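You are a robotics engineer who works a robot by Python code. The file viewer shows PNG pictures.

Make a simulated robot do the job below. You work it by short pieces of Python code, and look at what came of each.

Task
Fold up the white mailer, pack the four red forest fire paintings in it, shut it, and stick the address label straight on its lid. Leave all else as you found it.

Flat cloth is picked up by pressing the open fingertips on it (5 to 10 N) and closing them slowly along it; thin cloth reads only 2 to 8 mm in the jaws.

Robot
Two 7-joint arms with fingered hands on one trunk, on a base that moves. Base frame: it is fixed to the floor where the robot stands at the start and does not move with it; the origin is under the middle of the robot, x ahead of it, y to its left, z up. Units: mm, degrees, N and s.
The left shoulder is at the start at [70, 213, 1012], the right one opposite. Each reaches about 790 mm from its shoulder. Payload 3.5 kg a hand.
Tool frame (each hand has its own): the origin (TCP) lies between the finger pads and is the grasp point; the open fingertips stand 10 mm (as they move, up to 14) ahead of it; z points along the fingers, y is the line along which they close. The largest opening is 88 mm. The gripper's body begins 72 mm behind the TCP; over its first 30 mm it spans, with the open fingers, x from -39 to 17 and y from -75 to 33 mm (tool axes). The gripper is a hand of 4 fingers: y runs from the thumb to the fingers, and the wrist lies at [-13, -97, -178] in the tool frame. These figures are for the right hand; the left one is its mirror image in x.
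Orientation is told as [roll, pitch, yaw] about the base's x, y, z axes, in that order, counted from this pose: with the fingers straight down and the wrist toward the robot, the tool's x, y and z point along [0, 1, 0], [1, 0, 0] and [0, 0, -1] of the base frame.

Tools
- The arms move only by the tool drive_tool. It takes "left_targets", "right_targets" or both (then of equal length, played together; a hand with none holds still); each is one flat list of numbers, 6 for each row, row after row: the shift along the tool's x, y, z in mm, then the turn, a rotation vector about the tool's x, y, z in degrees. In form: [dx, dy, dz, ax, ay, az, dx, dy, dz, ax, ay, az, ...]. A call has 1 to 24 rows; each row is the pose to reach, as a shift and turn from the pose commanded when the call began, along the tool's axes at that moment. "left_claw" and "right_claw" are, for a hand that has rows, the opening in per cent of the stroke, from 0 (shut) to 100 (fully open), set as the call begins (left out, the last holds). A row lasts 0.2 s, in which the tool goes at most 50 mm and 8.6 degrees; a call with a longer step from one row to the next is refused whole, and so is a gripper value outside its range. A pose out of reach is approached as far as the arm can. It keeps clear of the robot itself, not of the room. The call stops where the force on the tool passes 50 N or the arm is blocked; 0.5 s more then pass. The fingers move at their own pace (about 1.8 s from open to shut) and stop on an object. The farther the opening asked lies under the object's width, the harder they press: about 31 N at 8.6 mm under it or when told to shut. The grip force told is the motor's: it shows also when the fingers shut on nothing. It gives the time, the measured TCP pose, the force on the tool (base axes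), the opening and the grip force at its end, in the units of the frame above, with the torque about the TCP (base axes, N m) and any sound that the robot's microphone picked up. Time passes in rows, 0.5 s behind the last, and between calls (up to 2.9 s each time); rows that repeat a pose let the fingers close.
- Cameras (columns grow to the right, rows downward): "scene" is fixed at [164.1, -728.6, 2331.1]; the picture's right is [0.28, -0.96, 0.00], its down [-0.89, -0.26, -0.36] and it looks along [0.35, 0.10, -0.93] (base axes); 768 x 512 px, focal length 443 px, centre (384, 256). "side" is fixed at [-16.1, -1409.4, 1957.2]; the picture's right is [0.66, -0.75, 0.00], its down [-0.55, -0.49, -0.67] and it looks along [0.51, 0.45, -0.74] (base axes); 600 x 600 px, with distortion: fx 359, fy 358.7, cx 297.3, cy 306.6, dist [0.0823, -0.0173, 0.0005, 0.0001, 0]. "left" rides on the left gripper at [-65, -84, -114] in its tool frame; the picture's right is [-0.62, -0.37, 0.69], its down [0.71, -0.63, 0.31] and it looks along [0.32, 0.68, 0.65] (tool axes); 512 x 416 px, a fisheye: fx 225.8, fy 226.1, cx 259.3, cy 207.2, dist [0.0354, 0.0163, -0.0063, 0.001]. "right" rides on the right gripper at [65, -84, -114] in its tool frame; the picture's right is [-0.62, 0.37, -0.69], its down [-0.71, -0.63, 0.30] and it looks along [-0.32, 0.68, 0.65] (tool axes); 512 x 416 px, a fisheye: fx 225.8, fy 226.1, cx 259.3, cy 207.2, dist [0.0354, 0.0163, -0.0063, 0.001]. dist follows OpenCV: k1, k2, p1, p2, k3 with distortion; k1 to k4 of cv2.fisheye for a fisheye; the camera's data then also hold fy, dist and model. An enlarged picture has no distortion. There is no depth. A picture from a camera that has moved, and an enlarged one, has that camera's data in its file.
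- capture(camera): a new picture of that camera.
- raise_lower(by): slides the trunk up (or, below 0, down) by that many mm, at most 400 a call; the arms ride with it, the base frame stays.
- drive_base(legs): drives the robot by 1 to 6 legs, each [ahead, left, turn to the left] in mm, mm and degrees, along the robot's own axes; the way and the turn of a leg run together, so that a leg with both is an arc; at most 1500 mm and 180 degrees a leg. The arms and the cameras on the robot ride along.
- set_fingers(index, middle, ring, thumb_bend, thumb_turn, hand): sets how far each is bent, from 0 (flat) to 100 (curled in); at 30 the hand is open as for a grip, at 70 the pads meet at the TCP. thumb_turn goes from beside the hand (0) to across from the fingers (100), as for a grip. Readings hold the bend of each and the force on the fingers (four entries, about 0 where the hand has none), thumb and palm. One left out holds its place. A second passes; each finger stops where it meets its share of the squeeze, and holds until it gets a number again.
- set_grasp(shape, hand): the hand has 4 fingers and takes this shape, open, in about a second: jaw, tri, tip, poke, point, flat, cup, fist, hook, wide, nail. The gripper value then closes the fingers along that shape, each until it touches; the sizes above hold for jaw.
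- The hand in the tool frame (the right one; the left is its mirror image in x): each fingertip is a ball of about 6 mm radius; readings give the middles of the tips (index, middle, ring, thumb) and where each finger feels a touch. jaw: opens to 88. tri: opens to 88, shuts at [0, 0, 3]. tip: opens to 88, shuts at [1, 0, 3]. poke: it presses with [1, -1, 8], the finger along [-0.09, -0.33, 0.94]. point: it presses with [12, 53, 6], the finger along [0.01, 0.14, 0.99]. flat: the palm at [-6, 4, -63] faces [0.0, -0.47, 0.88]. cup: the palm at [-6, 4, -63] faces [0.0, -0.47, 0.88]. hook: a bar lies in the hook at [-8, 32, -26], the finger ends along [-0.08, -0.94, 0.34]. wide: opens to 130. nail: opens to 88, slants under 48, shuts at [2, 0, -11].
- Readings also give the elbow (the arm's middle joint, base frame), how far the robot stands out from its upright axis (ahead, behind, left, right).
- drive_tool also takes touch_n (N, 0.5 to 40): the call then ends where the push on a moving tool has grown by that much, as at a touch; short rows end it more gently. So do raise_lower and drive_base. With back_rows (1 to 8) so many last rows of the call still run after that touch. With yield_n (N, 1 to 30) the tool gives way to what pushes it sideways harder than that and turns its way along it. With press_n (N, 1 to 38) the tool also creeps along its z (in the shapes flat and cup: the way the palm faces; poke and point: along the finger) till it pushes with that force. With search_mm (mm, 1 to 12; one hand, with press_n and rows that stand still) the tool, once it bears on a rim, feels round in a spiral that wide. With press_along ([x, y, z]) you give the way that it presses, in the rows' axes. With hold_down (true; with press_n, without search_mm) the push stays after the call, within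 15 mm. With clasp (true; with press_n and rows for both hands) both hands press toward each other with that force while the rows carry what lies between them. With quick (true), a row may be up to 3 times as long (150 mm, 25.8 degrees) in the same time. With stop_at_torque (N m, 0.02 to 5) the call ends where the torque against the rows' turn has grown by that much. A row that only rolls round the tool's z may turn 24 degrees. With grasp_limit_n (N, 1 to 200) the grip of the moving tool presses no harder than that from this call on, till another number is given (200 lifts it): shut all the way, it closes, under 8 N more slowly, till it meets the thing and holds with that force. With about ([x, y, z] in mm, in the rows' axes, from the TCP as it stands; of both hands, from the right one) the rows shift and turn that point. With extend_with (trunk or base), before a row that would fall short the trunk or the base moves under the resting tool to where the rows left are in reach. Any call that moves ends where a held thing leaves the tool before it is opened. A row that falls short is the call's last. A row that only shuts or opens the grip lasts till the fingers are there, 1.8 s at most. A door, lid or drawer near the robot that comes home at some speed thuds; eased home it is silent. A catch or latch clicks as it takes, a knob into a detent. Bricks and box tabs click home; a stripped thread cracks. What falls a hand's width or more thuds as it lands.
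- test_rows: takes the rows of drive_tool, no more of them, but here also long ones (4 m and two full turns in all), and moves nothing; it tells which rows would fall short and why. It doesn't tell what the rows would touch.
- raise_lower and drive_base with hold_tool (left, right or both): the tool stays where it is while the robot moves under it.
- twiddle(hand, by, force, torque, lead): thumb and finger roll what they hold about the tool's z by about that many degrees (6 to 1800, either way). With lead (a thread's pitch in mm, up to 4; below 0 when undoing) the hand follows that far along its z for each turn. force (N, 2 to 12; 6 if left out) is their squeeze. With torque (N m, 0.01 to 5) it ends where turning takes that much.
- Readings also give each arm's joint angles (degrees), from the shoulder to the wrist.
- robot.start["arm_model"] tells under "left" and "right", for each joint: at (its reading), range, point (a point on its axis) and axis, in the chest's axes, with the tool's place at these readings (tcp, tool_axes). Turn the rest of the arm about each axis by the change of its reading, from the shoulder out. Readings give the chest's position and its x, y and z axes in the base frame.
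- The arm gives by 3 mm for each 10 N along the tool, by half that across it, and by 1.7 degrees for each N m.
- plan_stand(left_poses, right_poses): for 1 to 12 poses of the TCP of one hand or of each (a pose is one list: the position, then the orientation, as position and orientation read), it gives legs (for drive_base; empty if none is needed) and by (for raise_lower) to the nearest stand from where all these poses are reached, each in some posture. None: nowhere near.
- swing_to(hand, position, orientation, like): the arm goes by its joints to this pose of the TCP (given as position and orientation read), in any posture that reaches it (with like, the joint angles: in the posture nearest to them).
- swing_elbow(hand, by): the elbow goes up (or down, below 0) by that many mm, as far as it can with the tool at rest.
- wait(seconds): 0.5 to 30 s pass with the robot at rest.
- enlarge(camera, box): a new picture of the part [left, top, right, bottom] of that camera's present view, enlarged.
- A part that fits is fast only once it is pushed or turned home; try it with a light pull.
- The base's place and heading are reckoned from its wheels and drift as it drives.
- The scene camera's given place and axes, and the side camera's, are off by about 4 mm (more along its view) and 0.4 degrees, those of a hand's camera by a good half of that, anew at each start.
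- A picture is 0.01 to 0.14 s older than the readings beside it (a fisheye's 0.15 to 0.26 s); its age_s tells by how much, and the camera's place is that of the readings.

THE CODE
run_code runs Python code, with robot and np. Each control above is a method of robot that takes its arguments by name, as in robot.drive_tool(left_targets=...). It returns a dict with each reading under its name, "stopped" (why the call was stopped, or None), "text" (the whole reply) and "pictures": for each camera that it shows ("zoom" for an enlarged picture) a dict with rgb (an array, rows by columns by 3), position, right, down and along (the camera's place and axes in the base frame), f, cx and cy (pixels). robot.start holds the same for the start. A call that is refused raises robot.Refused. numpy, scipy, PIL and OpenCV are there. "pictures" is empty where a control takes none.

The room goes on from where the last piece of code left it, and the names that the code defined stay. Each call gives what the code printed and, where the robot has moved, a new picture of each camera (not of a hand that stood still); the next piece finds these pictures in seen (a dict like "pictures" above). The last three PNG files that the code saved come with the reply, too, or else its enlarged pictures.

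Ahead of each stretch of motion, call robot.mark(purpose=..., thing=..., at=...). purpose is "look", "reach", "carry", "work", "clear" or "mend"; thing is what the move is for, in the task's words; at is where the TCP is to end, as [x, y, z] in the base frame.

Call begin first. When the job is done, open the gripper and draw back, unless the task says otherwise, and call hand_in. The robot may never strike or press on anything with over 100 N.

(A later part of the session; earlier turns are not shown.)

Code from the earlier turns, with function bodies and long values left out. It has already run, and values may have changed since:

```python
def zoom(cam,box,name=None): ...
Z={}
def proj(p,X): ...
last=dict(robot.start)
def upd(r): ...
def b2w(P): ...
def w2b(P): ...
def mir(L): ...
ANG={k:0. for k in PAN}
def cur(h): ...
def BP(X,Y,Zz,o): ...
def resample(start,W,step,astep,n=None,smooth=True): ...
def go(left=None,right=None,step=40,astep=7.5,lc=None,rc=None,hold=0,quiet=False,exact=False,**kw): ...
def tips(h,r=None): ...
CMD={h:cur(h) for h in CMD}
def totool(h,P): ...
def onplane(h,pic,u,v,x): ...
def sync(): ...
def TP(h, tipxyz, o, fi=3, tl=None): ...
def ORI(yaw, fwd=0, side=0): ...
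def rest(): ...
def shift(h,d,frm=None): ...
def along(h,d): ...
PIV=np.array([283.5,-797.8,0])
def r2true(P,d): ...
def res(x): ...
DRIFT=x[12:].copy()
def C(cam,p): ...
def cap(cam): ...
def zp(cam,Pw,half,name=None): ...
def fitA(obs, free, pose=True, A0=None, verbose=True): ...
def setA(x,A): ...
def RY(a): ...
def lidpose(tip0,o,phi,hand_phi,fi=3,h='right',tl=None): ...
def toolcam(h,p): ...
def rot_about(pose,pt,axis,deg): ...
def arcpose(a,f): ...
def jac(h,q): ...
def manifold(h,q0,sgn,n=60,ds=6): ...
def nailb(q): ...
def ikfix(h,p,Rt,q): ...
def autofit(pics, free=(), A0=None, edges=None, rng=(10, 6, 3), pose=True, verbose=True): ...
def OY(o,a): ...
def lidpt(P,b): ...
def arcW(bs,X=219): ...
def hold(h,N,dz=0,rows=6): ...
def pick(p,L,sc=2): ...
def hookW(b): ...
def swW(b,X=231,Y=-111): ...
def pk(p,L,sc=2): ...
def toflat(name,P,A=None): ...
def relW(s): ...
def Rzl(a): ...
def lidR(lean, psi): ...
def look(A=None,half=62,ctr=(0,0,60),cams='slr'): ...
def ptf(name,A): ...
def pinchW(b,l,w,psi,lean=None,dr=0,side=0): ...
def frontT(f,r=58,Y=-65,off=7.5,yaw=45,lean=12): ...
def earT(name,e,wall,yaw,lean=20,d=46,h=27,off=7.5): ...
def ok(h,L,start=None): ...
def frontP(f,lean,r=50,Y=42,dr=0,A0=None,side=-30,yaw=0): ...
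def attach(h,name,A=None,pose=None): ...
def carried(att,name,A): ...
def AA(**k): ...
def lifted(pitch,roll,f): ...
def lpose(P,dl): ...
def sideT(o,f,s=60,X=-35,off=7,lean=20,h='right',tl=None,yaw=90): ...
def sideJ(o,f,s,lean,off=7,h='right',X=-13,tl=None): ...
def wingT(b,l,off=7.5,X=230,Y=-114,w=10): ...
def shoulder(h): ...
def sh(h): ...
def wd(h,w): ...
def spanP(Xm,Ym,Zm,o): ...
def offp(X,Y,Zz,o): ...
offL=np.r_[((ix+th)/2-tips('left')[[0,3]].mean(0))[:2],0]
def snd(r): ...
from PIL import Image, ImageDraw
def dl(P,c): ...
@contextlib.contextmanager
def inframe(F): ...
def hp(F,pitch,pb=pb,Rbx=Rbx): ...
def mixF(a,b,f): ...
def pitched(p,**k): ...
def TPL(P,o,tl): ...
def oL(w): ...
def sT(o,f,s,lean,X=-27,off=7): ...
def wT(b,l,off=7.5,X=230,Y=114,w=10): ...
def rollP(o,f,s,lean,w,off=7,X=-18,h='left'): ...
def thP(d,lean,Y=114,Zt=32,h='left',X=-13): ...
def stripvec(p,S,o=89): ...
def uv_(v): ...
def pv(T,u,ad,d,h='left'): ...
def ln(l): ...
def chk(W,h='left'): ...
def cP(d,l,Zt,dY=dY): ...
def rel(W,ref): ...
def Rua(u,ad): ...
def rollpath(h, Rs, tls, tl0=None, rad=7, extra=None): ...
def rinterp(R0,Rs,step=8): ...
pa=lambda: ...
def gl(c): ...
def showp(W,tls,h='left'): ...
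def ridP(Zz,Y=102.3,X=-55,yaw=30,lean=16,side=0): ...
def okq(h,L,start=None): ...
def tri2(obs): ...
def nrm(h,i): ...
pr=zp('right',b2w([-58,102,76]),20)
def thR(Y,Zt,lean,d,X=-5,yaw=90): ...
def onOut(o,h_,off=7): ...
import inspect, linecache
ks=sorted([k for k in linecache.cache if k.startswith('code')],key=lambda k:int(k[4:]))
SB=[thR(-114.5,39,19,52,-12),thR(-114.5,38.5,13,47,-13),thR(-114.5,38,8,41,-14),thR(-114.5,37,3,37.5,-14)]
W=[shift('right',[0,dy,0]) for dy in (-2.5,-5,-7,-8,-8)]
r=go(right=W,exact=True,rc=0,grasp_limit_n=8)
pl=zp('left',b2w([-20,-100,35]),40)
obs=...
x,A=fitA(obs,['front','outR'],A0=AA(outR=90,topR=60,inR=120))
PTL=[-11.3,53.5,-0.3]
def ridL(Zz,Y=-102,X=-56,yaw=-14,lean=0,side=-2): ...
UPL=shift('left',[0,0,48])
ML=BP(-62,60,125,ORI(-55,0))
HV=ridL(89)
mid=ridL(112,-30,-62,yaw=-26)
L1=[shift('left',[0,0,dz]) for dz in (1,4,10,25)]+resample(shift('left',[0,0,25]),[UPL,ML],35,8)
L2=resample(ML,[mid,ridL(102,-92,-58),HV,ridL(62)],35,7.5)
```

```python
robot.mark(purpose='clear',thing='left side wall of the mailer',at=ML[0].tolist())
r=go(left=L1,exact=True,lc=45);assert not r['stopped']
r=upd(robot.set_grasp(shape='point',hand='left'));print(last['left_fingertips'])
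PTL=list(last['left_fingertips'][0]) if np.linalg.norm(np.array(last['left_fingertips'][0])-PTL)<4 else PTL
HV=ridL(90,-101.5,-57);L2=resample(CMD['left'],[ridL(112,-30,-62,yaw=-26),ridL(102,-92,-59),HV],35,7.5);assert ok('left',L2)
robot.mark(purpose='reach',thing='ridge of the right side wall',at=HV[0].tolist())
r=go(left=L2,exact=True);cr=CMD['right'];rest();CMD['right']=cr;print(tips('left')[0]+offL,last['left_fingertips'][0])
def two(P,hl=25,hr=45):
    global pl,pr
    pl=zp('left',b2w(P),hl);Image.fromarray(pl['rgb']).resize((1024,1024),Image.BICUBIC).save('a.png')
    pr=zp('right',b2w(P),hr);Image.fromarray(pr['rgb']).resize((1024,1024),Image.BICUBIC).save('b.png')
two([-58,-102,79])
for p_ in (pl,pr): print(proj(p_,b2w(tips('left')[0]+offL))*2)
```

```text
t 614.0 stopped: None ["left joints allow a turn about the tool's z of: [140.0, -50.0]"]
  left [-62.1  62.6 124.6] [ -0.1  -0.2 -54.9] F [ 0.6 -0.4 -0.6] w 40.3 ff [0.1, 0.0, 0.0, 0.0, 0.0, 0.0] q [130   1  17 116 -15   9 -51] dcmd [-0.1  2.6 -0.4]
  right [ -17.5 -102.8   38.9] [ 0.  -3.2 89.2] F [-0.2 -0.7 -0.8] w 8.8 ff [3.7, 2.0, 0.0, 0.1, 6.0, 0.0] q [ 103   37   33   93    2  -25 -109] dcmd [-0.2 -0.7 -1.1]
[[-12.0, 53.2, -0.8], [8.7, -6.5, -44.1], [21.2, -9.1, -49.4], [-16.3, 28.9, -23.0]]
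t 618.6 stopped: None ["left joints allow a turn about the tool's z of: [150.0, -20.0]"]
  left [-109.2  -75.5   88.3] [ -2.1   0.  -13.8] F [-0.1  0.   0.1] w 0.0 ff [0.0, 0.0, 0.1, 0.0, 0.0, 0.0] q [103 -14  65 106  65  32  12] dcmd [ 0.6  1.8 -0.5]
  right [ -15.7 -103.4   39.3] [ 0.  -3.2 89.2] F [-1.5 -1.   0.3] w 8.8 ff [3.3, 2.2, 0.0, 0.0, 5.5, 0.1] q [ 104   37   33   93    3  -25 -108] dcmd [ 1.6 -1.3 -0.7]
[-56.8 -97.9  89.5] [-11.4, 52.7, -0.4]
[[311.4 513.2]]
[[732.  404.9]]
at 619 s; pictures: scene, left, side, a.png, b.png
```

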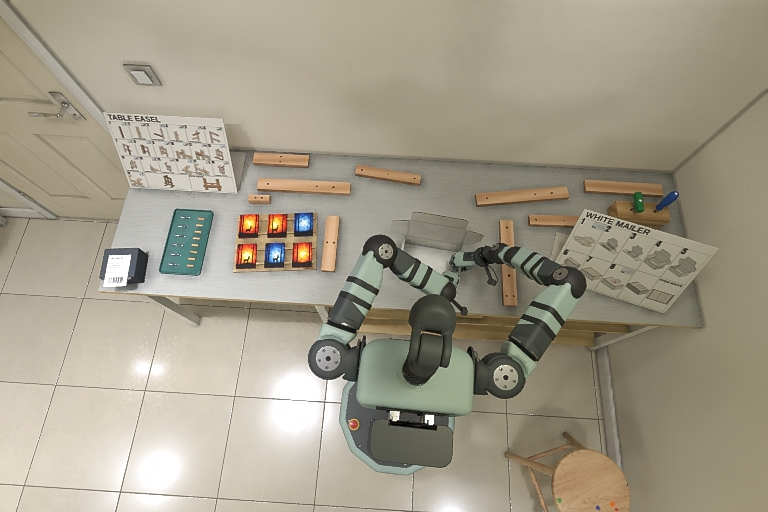

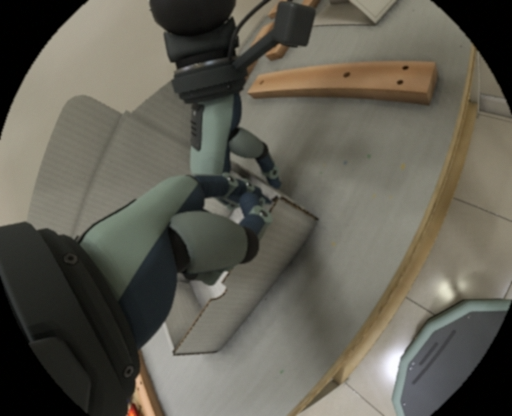

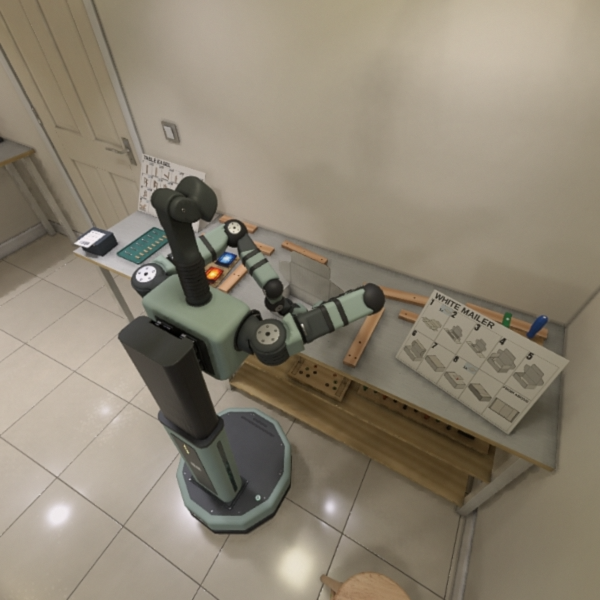

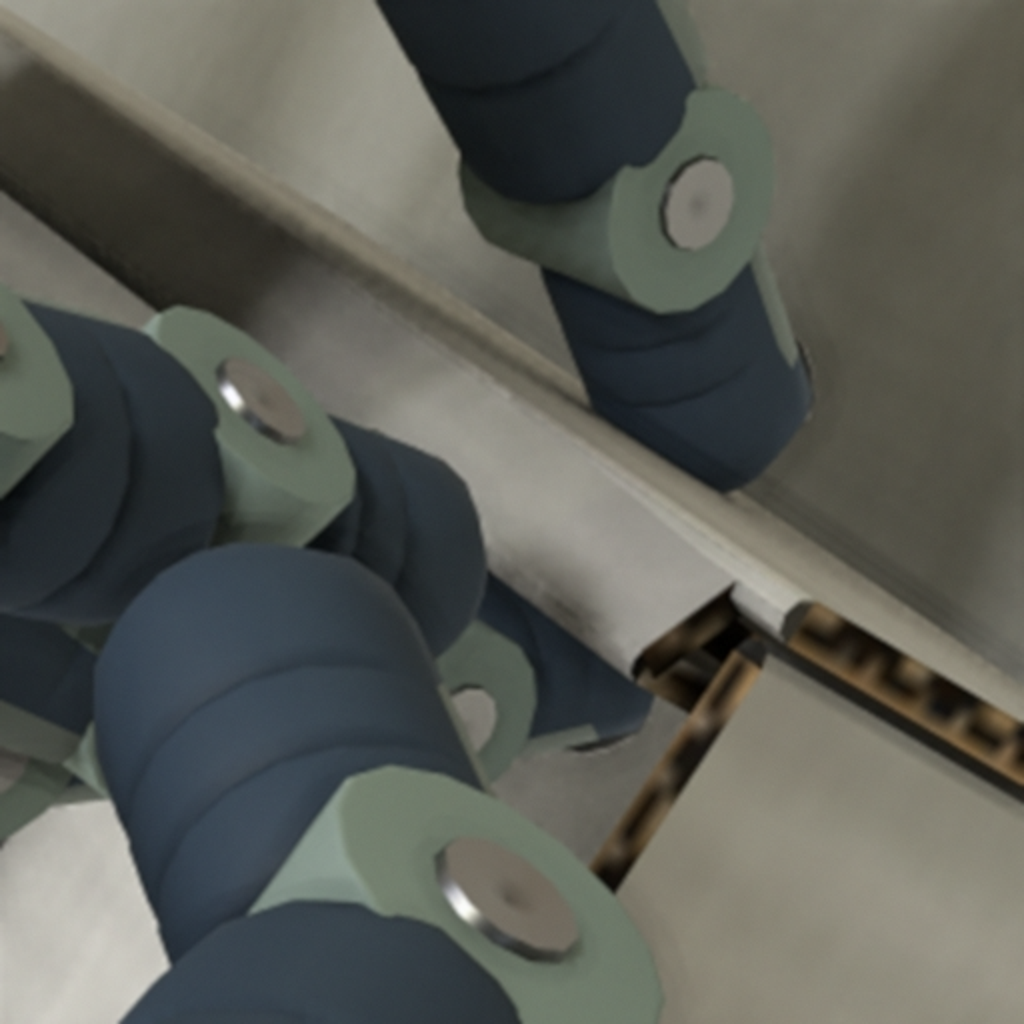

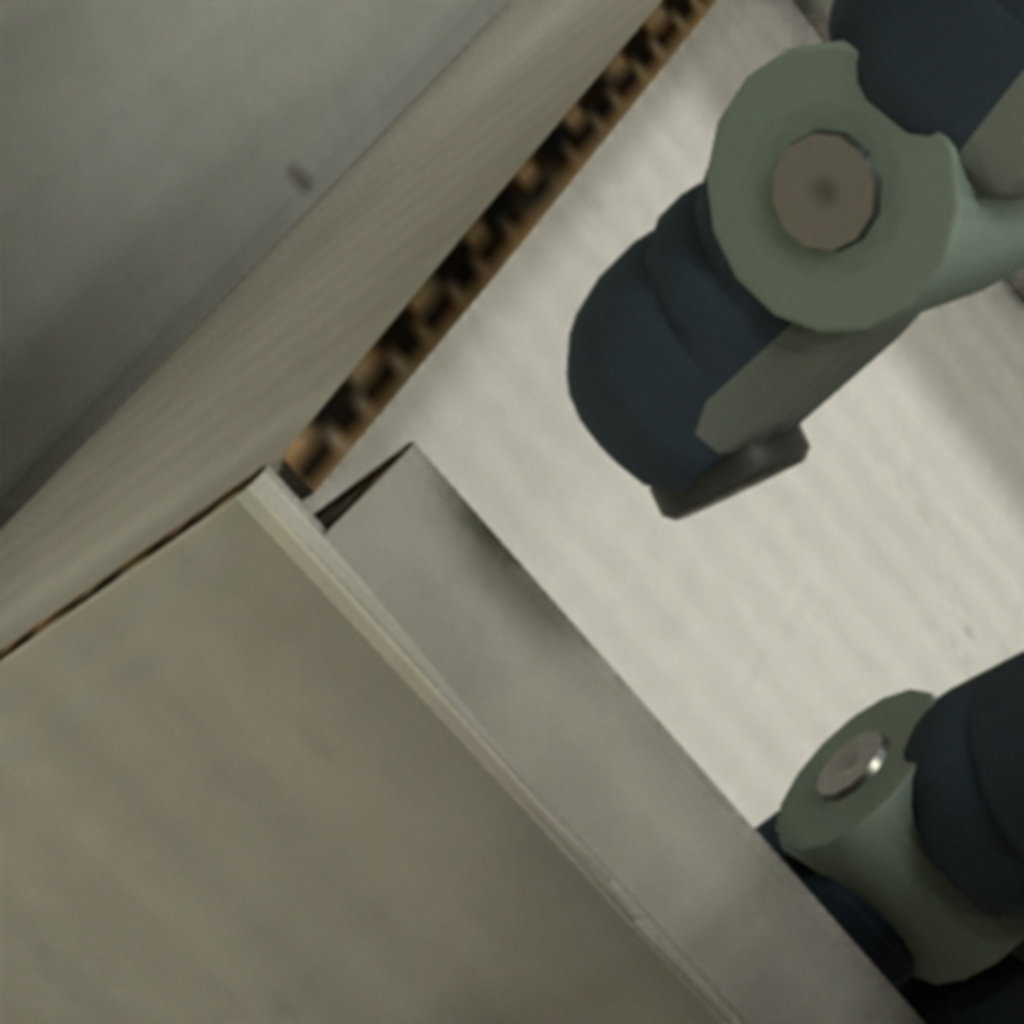

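```python
def T2(a,b): 
    P,e=tri2([(pl,(a[0]+.5)/2-.5,(a[1]+.5)/2-.5),(pr,(b[0]+.5)/2-.5,(b[1]+.5)/2-.5)]);return np.round(w2b(P),1),e
print('ridge inner',T2((632,668),(412,443)),'strip outer',T2((733,584),(326,531)),'wall top',T2((800,605),(255,480)))
ta=proj(pl,b2w(tips('left')[0]))[0]*2;print(ta)
print('tip',T2(ta,(677,382)),T2((372,555),(677,382)), tips('left')[0])
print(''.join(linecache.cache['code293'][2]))
```

```text
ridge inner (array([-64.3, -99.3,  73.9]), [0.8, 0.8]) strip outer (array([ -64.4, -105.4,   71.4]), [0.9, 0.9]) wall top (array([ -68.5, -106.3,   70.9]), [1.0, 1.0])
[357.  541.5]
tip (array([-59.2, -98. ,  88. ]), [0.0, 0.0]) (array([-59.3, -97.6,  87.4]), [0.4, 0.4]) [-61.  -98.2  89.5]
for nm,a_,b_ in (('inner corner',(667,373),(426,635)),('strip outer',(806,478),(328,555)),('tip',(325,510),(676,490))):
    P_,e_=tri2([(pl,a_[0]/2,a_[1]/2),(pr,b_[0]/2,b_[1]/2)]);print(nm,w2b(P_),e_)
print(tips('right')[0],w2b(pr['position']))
at 619 s; pictures: none, as the robot has not moved
```

```python
robot.mark(purpose='work',thing='ridge of the right side wall (press the tabs home)',at=shift('left',[3,0,-20])[0].tolist())
r=go(left=[shift('left',[3*min(1,k_/1.5),-0.8,dz]) for k_,dz in zip((1,2,3,4,5,6),(-3,-6,-8,-10,-11.5,-13))],exact=True,touch_n=7)
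print(tips('left')[0],nrm('left',0),last['left_fingertips'][0],snd(r))
two([-58,-100,76],20,35)
```

```text
t 620.4 stopped: None ["left joints allow a turn about the tool's z of: [150.0, -20.0]"]
  left [-107.4  -77.2   77.7] [ -2.1  -0.4 -13.9] F [-0.3 -0.4  2.3] w 0.0 ff [3.1, 0.1, 0.1, 0.0, 0.0, 0.1] q [102 -14  64 105  64  34  11] dcmd [-1.  -1.9  2. ]
  right [ -16.9 -103.6   39.8] [-0.1 -3.2 89.2] F [0.8 0.5 0. ] w 8.8 ff [3.3, 2.1, 0.0, 0.0, 5.5, 0.1] q [ 104   37   33   93    3  -25 -108] dcmd [ 0.4 -1.6 -0.2]
[ -59.  -100.9   78.9] [ 4.2 -2.8 -4.3] [-11.4, 52.7, -0.4] []
at 620 s; pictures: scene, left, side, a.png, b.png
```

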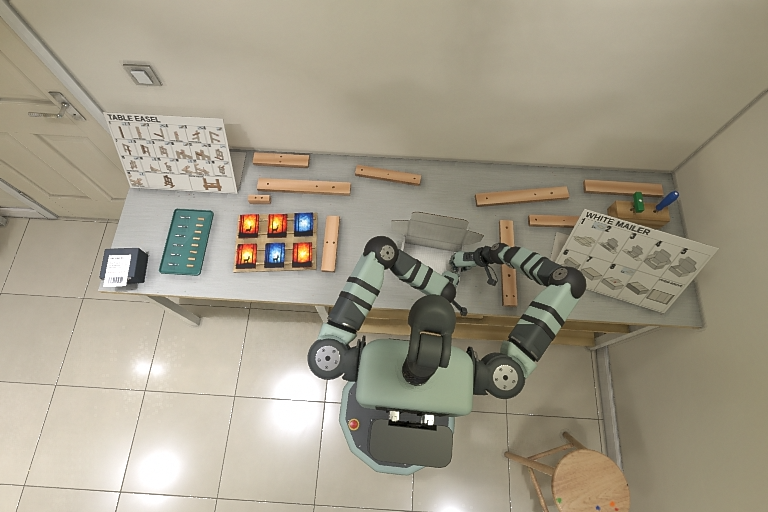

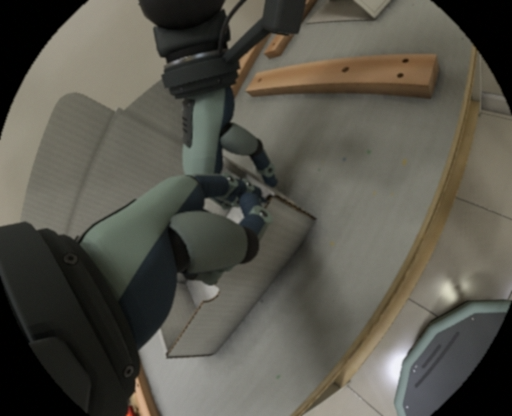

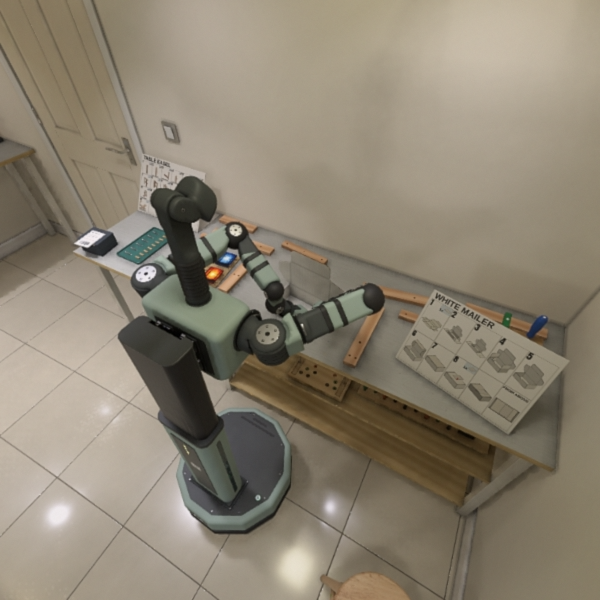

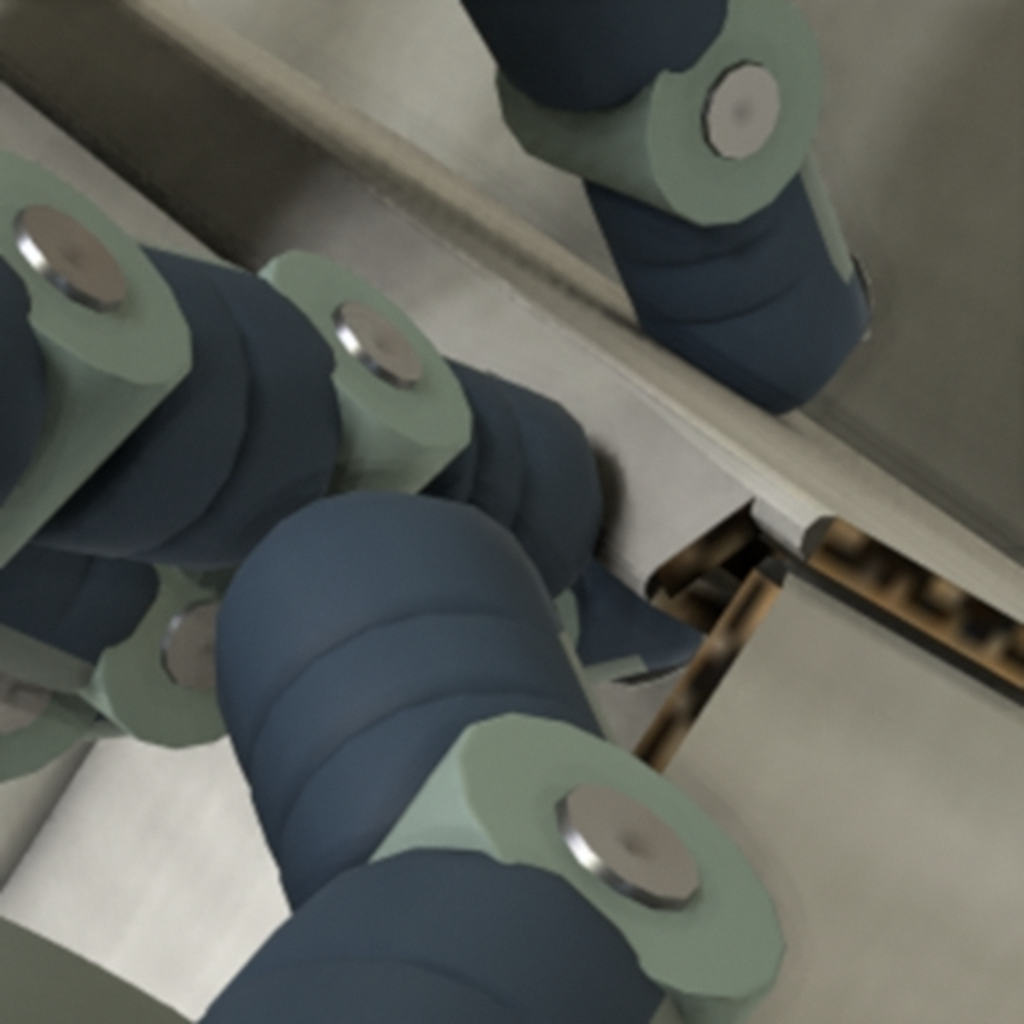

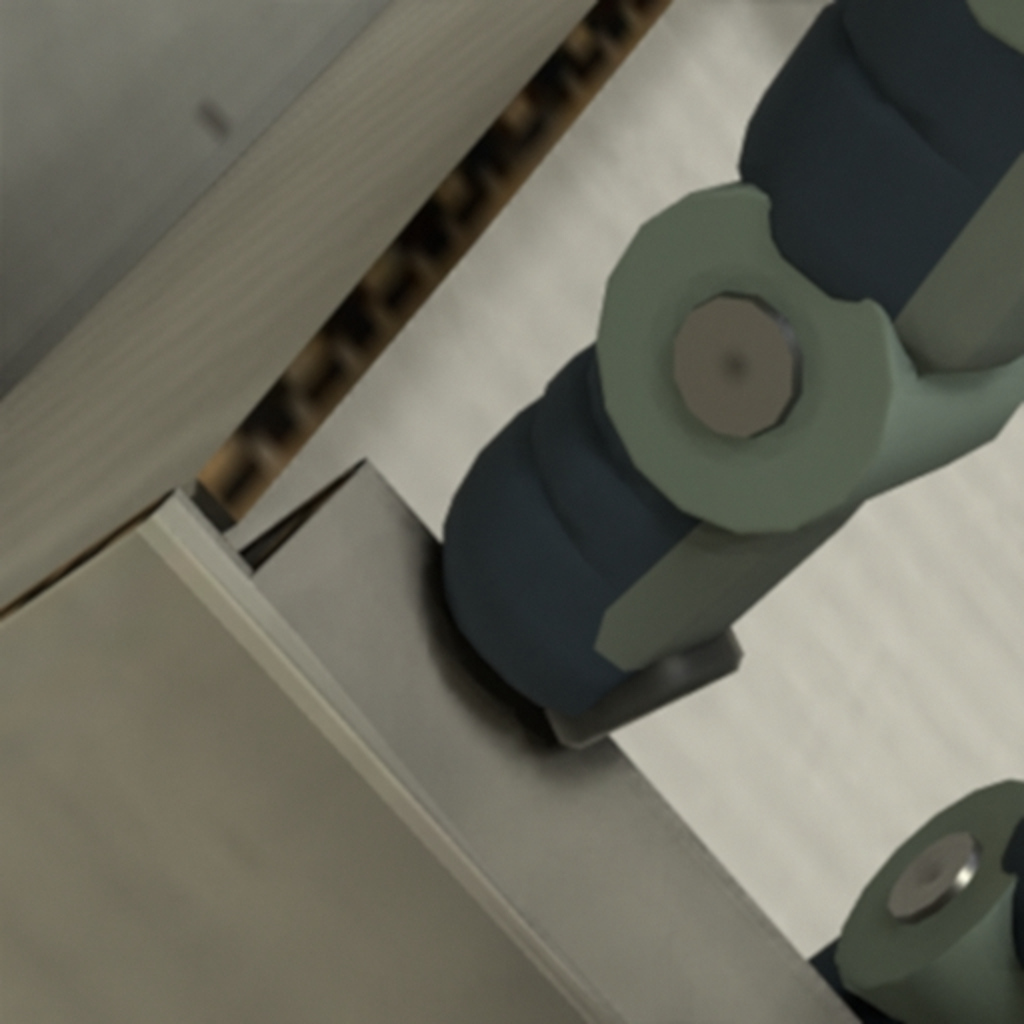

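```python
print('ridge inner',T2((645,593),(366,459)));ta=proj(pl,b2w(tips('left')[0]))[0]*2;print('tip',T2(ta,(585,575)))
r=go(left=[shift('left',[0,dy,dz]) for dy,dz in ((-0.4,-2),(-0.8,-4),(-1,-6),(-1,-8),(-1,-10),(-1,-10))],exact=True)
print(tips('left')[0],nrm('left',0),last['left_fingertips'][0],last['left_bend'],snd(r))
two([-58,-100,76],20,35)
```

```text
ridge inner (array([ -63.9, -100.1,   72.6]), [0.2, 0.2])
tip (array([ -55.9, -100.4,   77. ]), [0.5, 0.5])
t 622.0 stopped: None ["left joints allow a turn about the tool's z of: [150.0, -20.0]", 'heard: click, click']
  left [-107.4  -79.1   73.9] [ -2.6  -2.2 -14.2] F [-5.3  4.2 17.4] w 0.0 ff [17.5, 0.1, 0.0, 0.0, 0.0, 0.0] q [101 -15  62 105  63  36  12] dcmd [-1.  -2.8  8.2]
  right [ -16.9 -104.5   39.1] [-0.1 -2.9 89.2] F [ 0.8 -3.7  0. ] w 7.3 ff [2.2, 1.6, 0.0, 0.0, 6.9, 0.0] q [ 104   37   33   93    3  -26 -108] dcmd [ 0.4 -2.5 -0.9]
[ -58.  -105.1   76.6] [ 3.2 -1.9 -3.2] [-13.1, 54.3, 0.0] [27.0, 100.0, 100.0, 99.0, 87.0] ['heard: click, click']
at 622 s; pictures: scene, left, side, a.png, b.png
```

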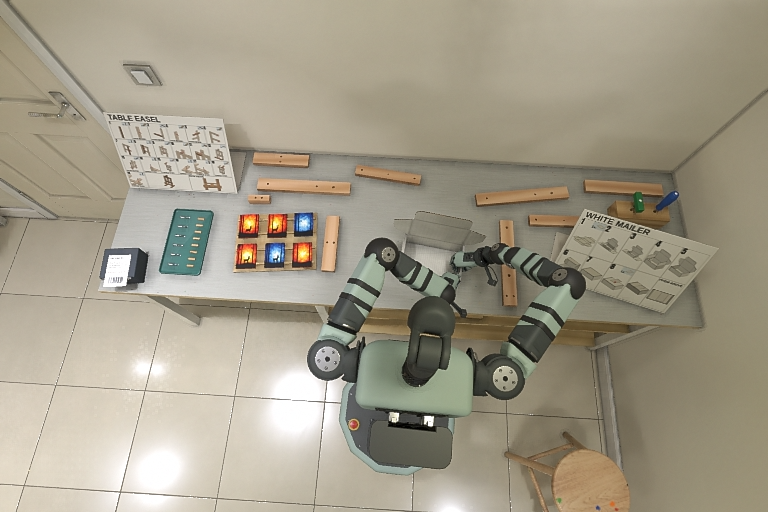

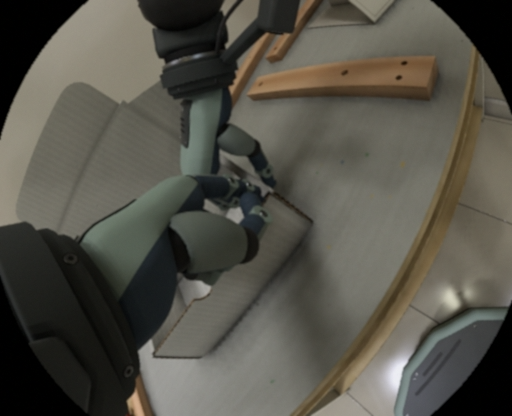

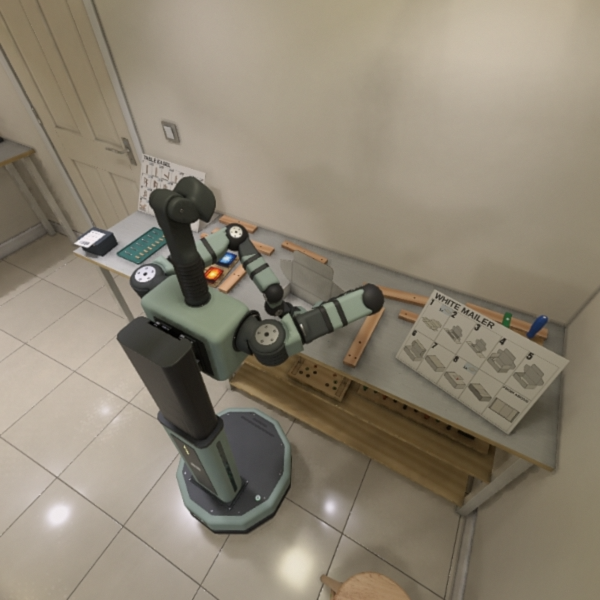

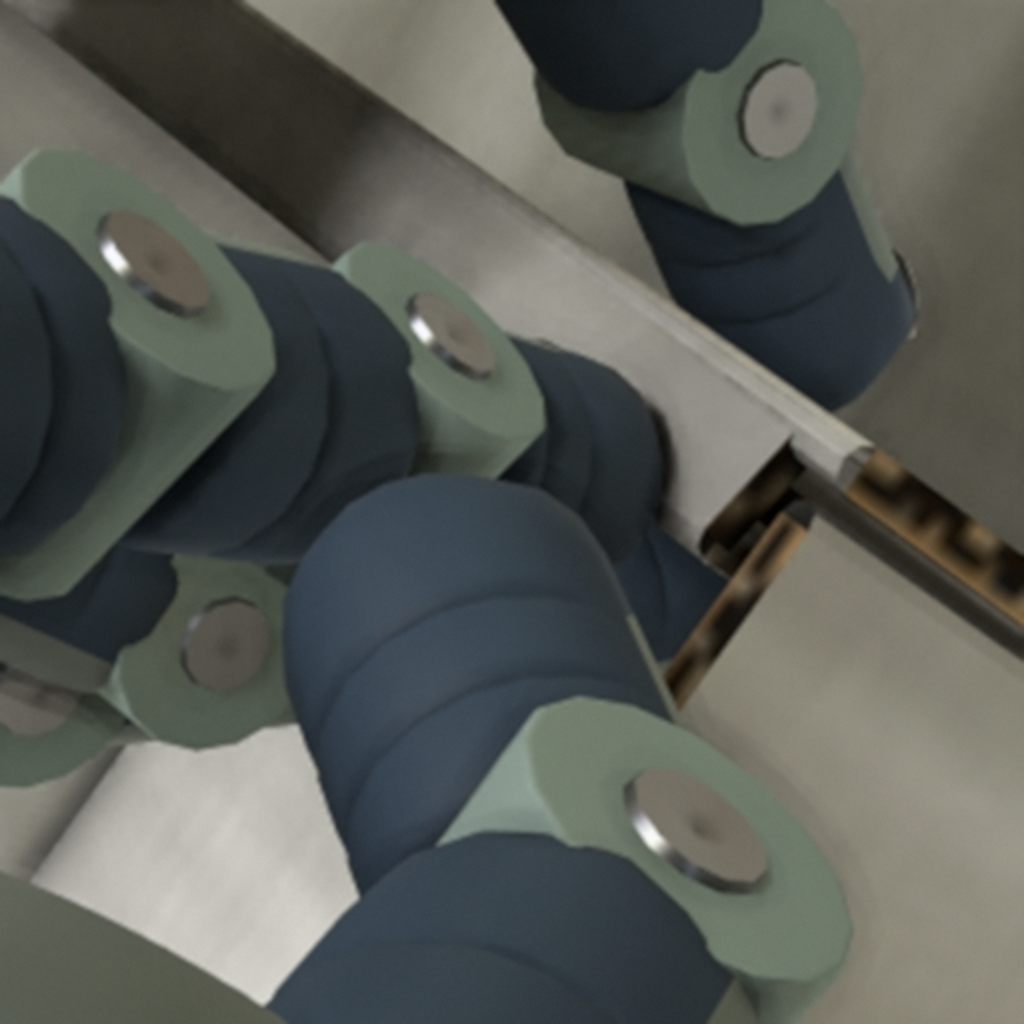

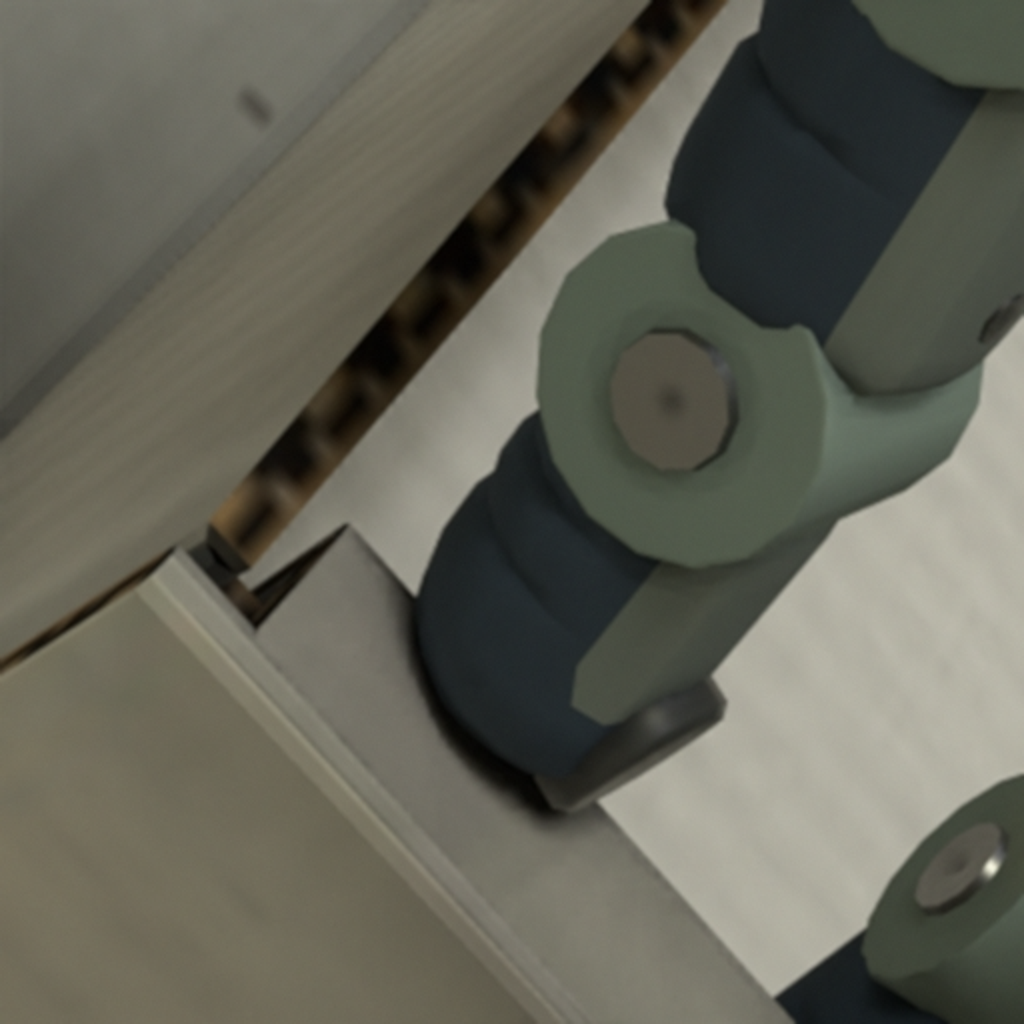

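```python
W=[shift('left',[0,dy,dz]) for dy,dz in ((0.5,3),(1,7),(1.5,12),(3,20),(8,34))]
robot.mark(purpose='clear',thing='ridge of the right side wall',at=W[-1][0].tolist())
r=go(left=W,exact=True);print(tips('left')[0],snd(r))
assert last['left_finger forces'][0]<1
W=[shift('right',[0,dy,dz]) for dy,dz in ((-0.5,0.5),(-1,1.5),(-1,4),(-1,8))]
r=go(right=W,exact=True,rc=45);rest();print(tips('right'),snd(r))
look(AA(outR=90,topR=90,inR=90),45,(10,0,70),cams='slr')
```

```text
t 623.4 stopped: None ["left joints allow a turn about the tool's z of: [150.0, -20.0]"]
  left [-107.2  -69.   100.6] [ -2.2   0.2 -14. ] F [-0.5  0.7  0. ] w 80.8 ff [0.1, 0.0, 0.0, 0.0, 0.0, 0.0] q [104 -12  67 108  66  32  12] dcmd [-0.7 -0.7  0.9]
  right [ -17.5 -103.2   38.9] [-0.1 -3.1 89.3] F [-1.2 -0.8 -0.5] w 7.3 ff [3.5, 2.6, 0.0, 0.0, 5.8, 0.0] q [ 103   37   33   93    2  -25 -109] dcmd [-0.2 -1.1 -1.1]
[-59.8 -92.4 101.2] []
t 626.1 stopped: None ["right joints allow a turn about the tool's z of: [90.0, -120.0]"]
  left [-106.8  -69.   100.5] [ -2.2   0.1 -14. ] F [0.7 0.1 0.3] w 80.8 ff [0.0, 0.1, 0.0, 0.1, 0.0, 0.0] q [104 -12  67 108  66  32  12] dcmd [-0.3 -0.7  0.8]
  right [ -16.3 -105.1   46.7] [ 0.  -3.1 89.2] F [ 0.2 -0.2  0.2] w 39.2 ff [0.1, 0.1, 0.0, 0.0, 0.1, 0.0] q [ 105   37   33   94    3  -26 -108] dcmd [ 1.  -2.  -1.3]
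[[ -22.   -76.1   46.1]
 [  -7.   -76.6   44.5]
 [   6.5  -76.5   49.1]
 [ -17.7 -129.1   44.6]] []
at 626 s; pictures: scene, right, left, side, s.png, l.png, r.png
```

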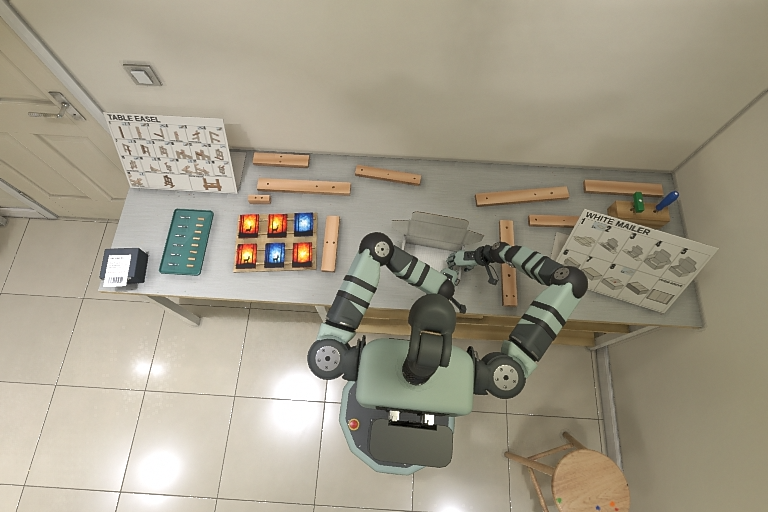

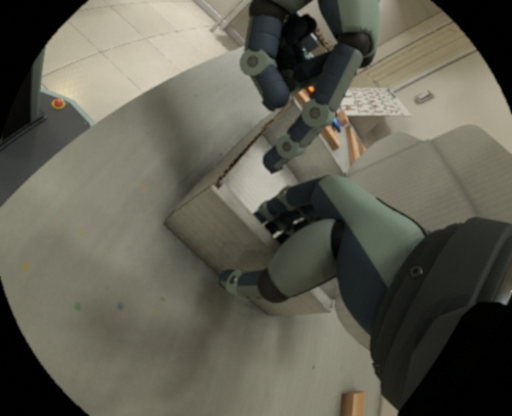

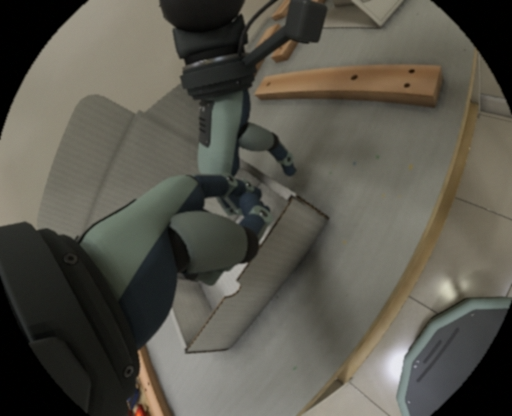

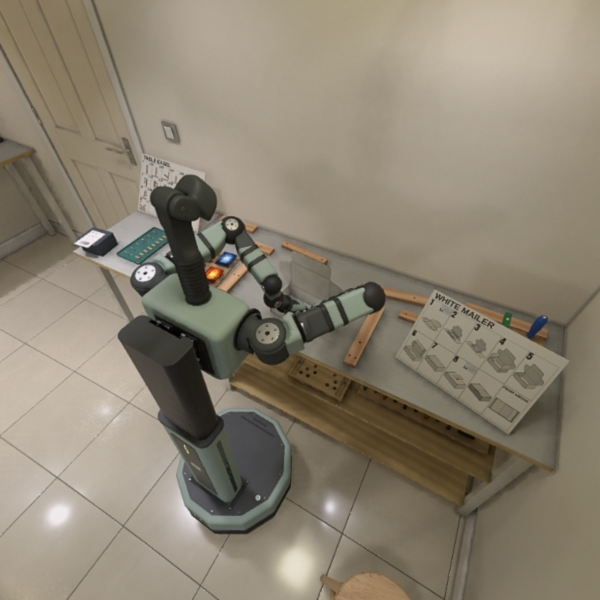

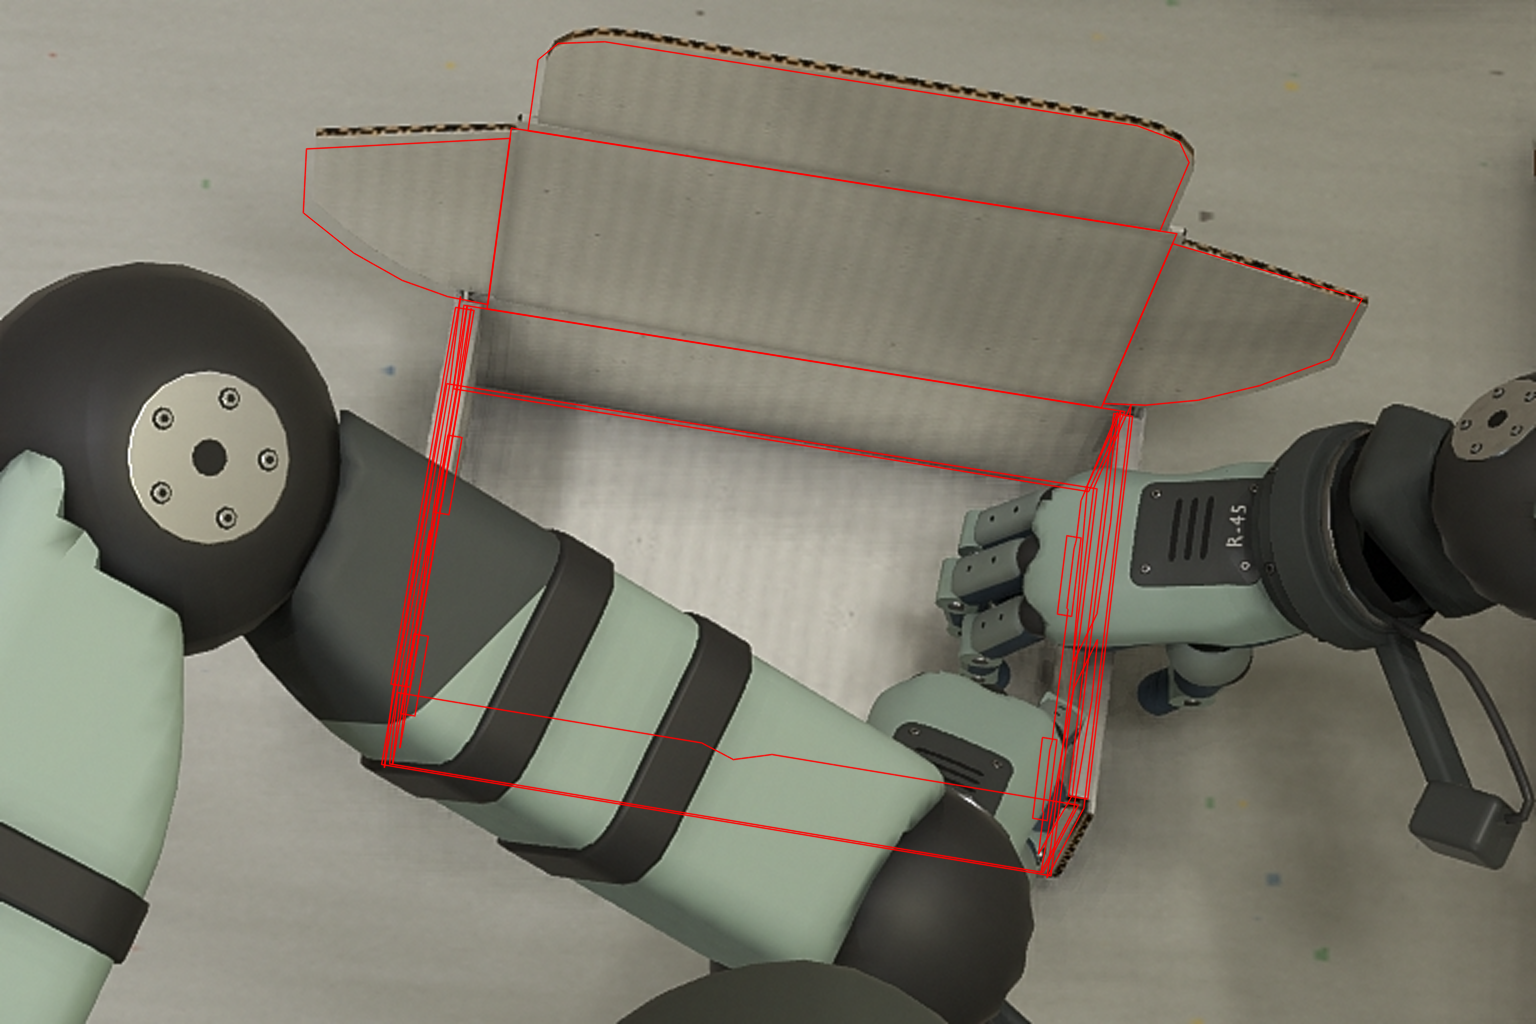

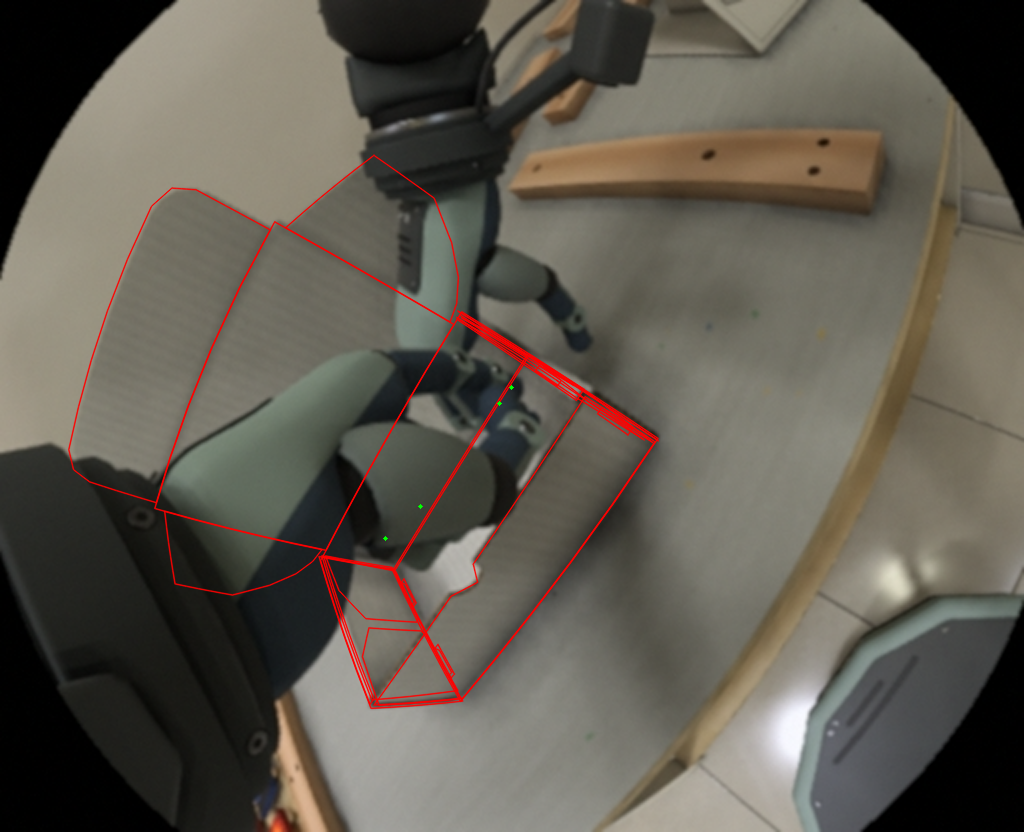

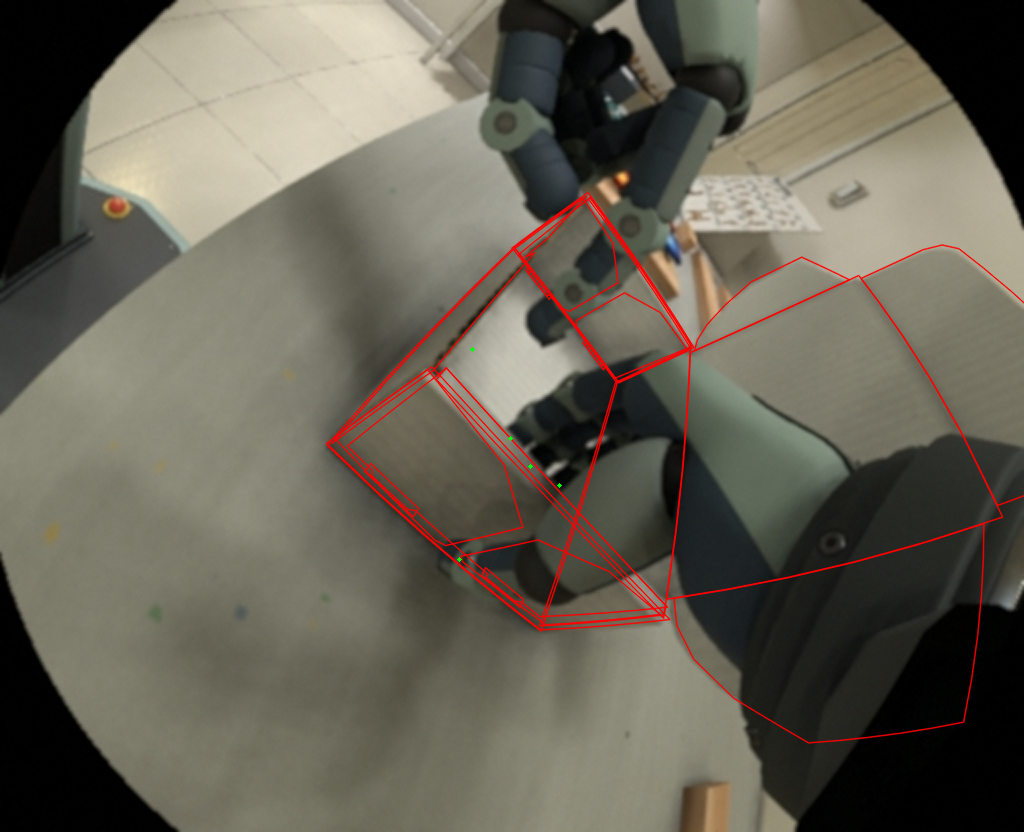

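```python
ANG.update(outR=90,topR=90,inR=90,feR=90,beR=90,front=90,back=90,lid=-0.5,wingL=0,wingR=0)
ps=C('scene',zoom('scene',[222,195,345,280]));Image.fromarray(ps['rgb']).resize((ps['rgb'].shape[1]*2,ps['rgb'].shape[0]*2),Image.BICUBIC).save('a.png')
pd=C('side',zoom('side',[175,222,255,302]));Image.fromarray(pd['rgb']).resize((1200,1200),Image.BICUBIC).save('b.png')
print(ps['rgb'].shape,pd['rgb'].shape,DRIFT,PIV)
print(last['text'])
```

```text
(512, 768, 3) (600, 600, 3) [-4.9 12.8  0.7] [ 283.5 -797.8    0. ]
clock: 626.1
left_position: [662.2, -838.3, 900.3]
left_orientation: [-2.2, 0.1, -8.2]
left_contact_force: [0.7, 0.2, 0.3]
left_torque: [0.02, 0.02, -0.02]
left_width: 80.8
left_gripper_force: 0.1
left_shape: point
left_bend: [29.0, 100.0, 100.0, 99.0, 87.0]
left_finger forces: [0.0, 0.1, 0.0, 0.1, 0.0, 0.0]
left_fingertips: [[-11.3, 51.6, -0.3], [7.8, -6.0, -47.8], [20.5, -8.2, -52.4], [-14.5, 25.8, -22.4]]
left_joint angles: [103.5, -11.8, 66.6, 107.8, 66.1, 32.0, 11.6]
left_elbow: [583.8, -614.4, 1254.6]
right_position: [755.8, -865.1, 846.5]
right_orientation: [0.0, -3.1, 95.0]
right_contact_force: [0.2, -0.2, 0.2]
right_torque: [-0.02, 0.01, 0.02]
right_width: 39.2
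right_gripper_force: 0.1
right_shape: jaw
right_bend: [52.0, 52.0, 52.0, 52.0, 100.0]
right_finger forces: [0.1, 0.1, 0.0, 0.0, 0.1, 0.0]
right_fingertips: [[5.1, 26.4, 2.8], [-9.9, 26.1, 4.3], [-23.4, 26.6, -0.2], [0.0, -26.5, 1.5]]
right_joint angles: [104.6, 37.0, 32.9, 93.9, 3.0, -25.5, -108.3]
right_elbow: [632.2, -1116.6, 1238.9]
right joints allow a turn about the tool's z of: [90.0, -120.0]
trunk travel left (down, up): [-760.0, 80.0]
robot x, y, heading: [262.0, -799.1, 10.2]
stands out: [528.0, 265.0, 274.0, 457.0]
chest position: [264.5, -801.0, 1199.8]
chest axes: [[0.984, 0.1783, -0.0034], [-0.1783, 0.984, 0.0015], [0.0036, -0.0009, 1.0]]
at 626 s; pictures: a.png, b.png
```

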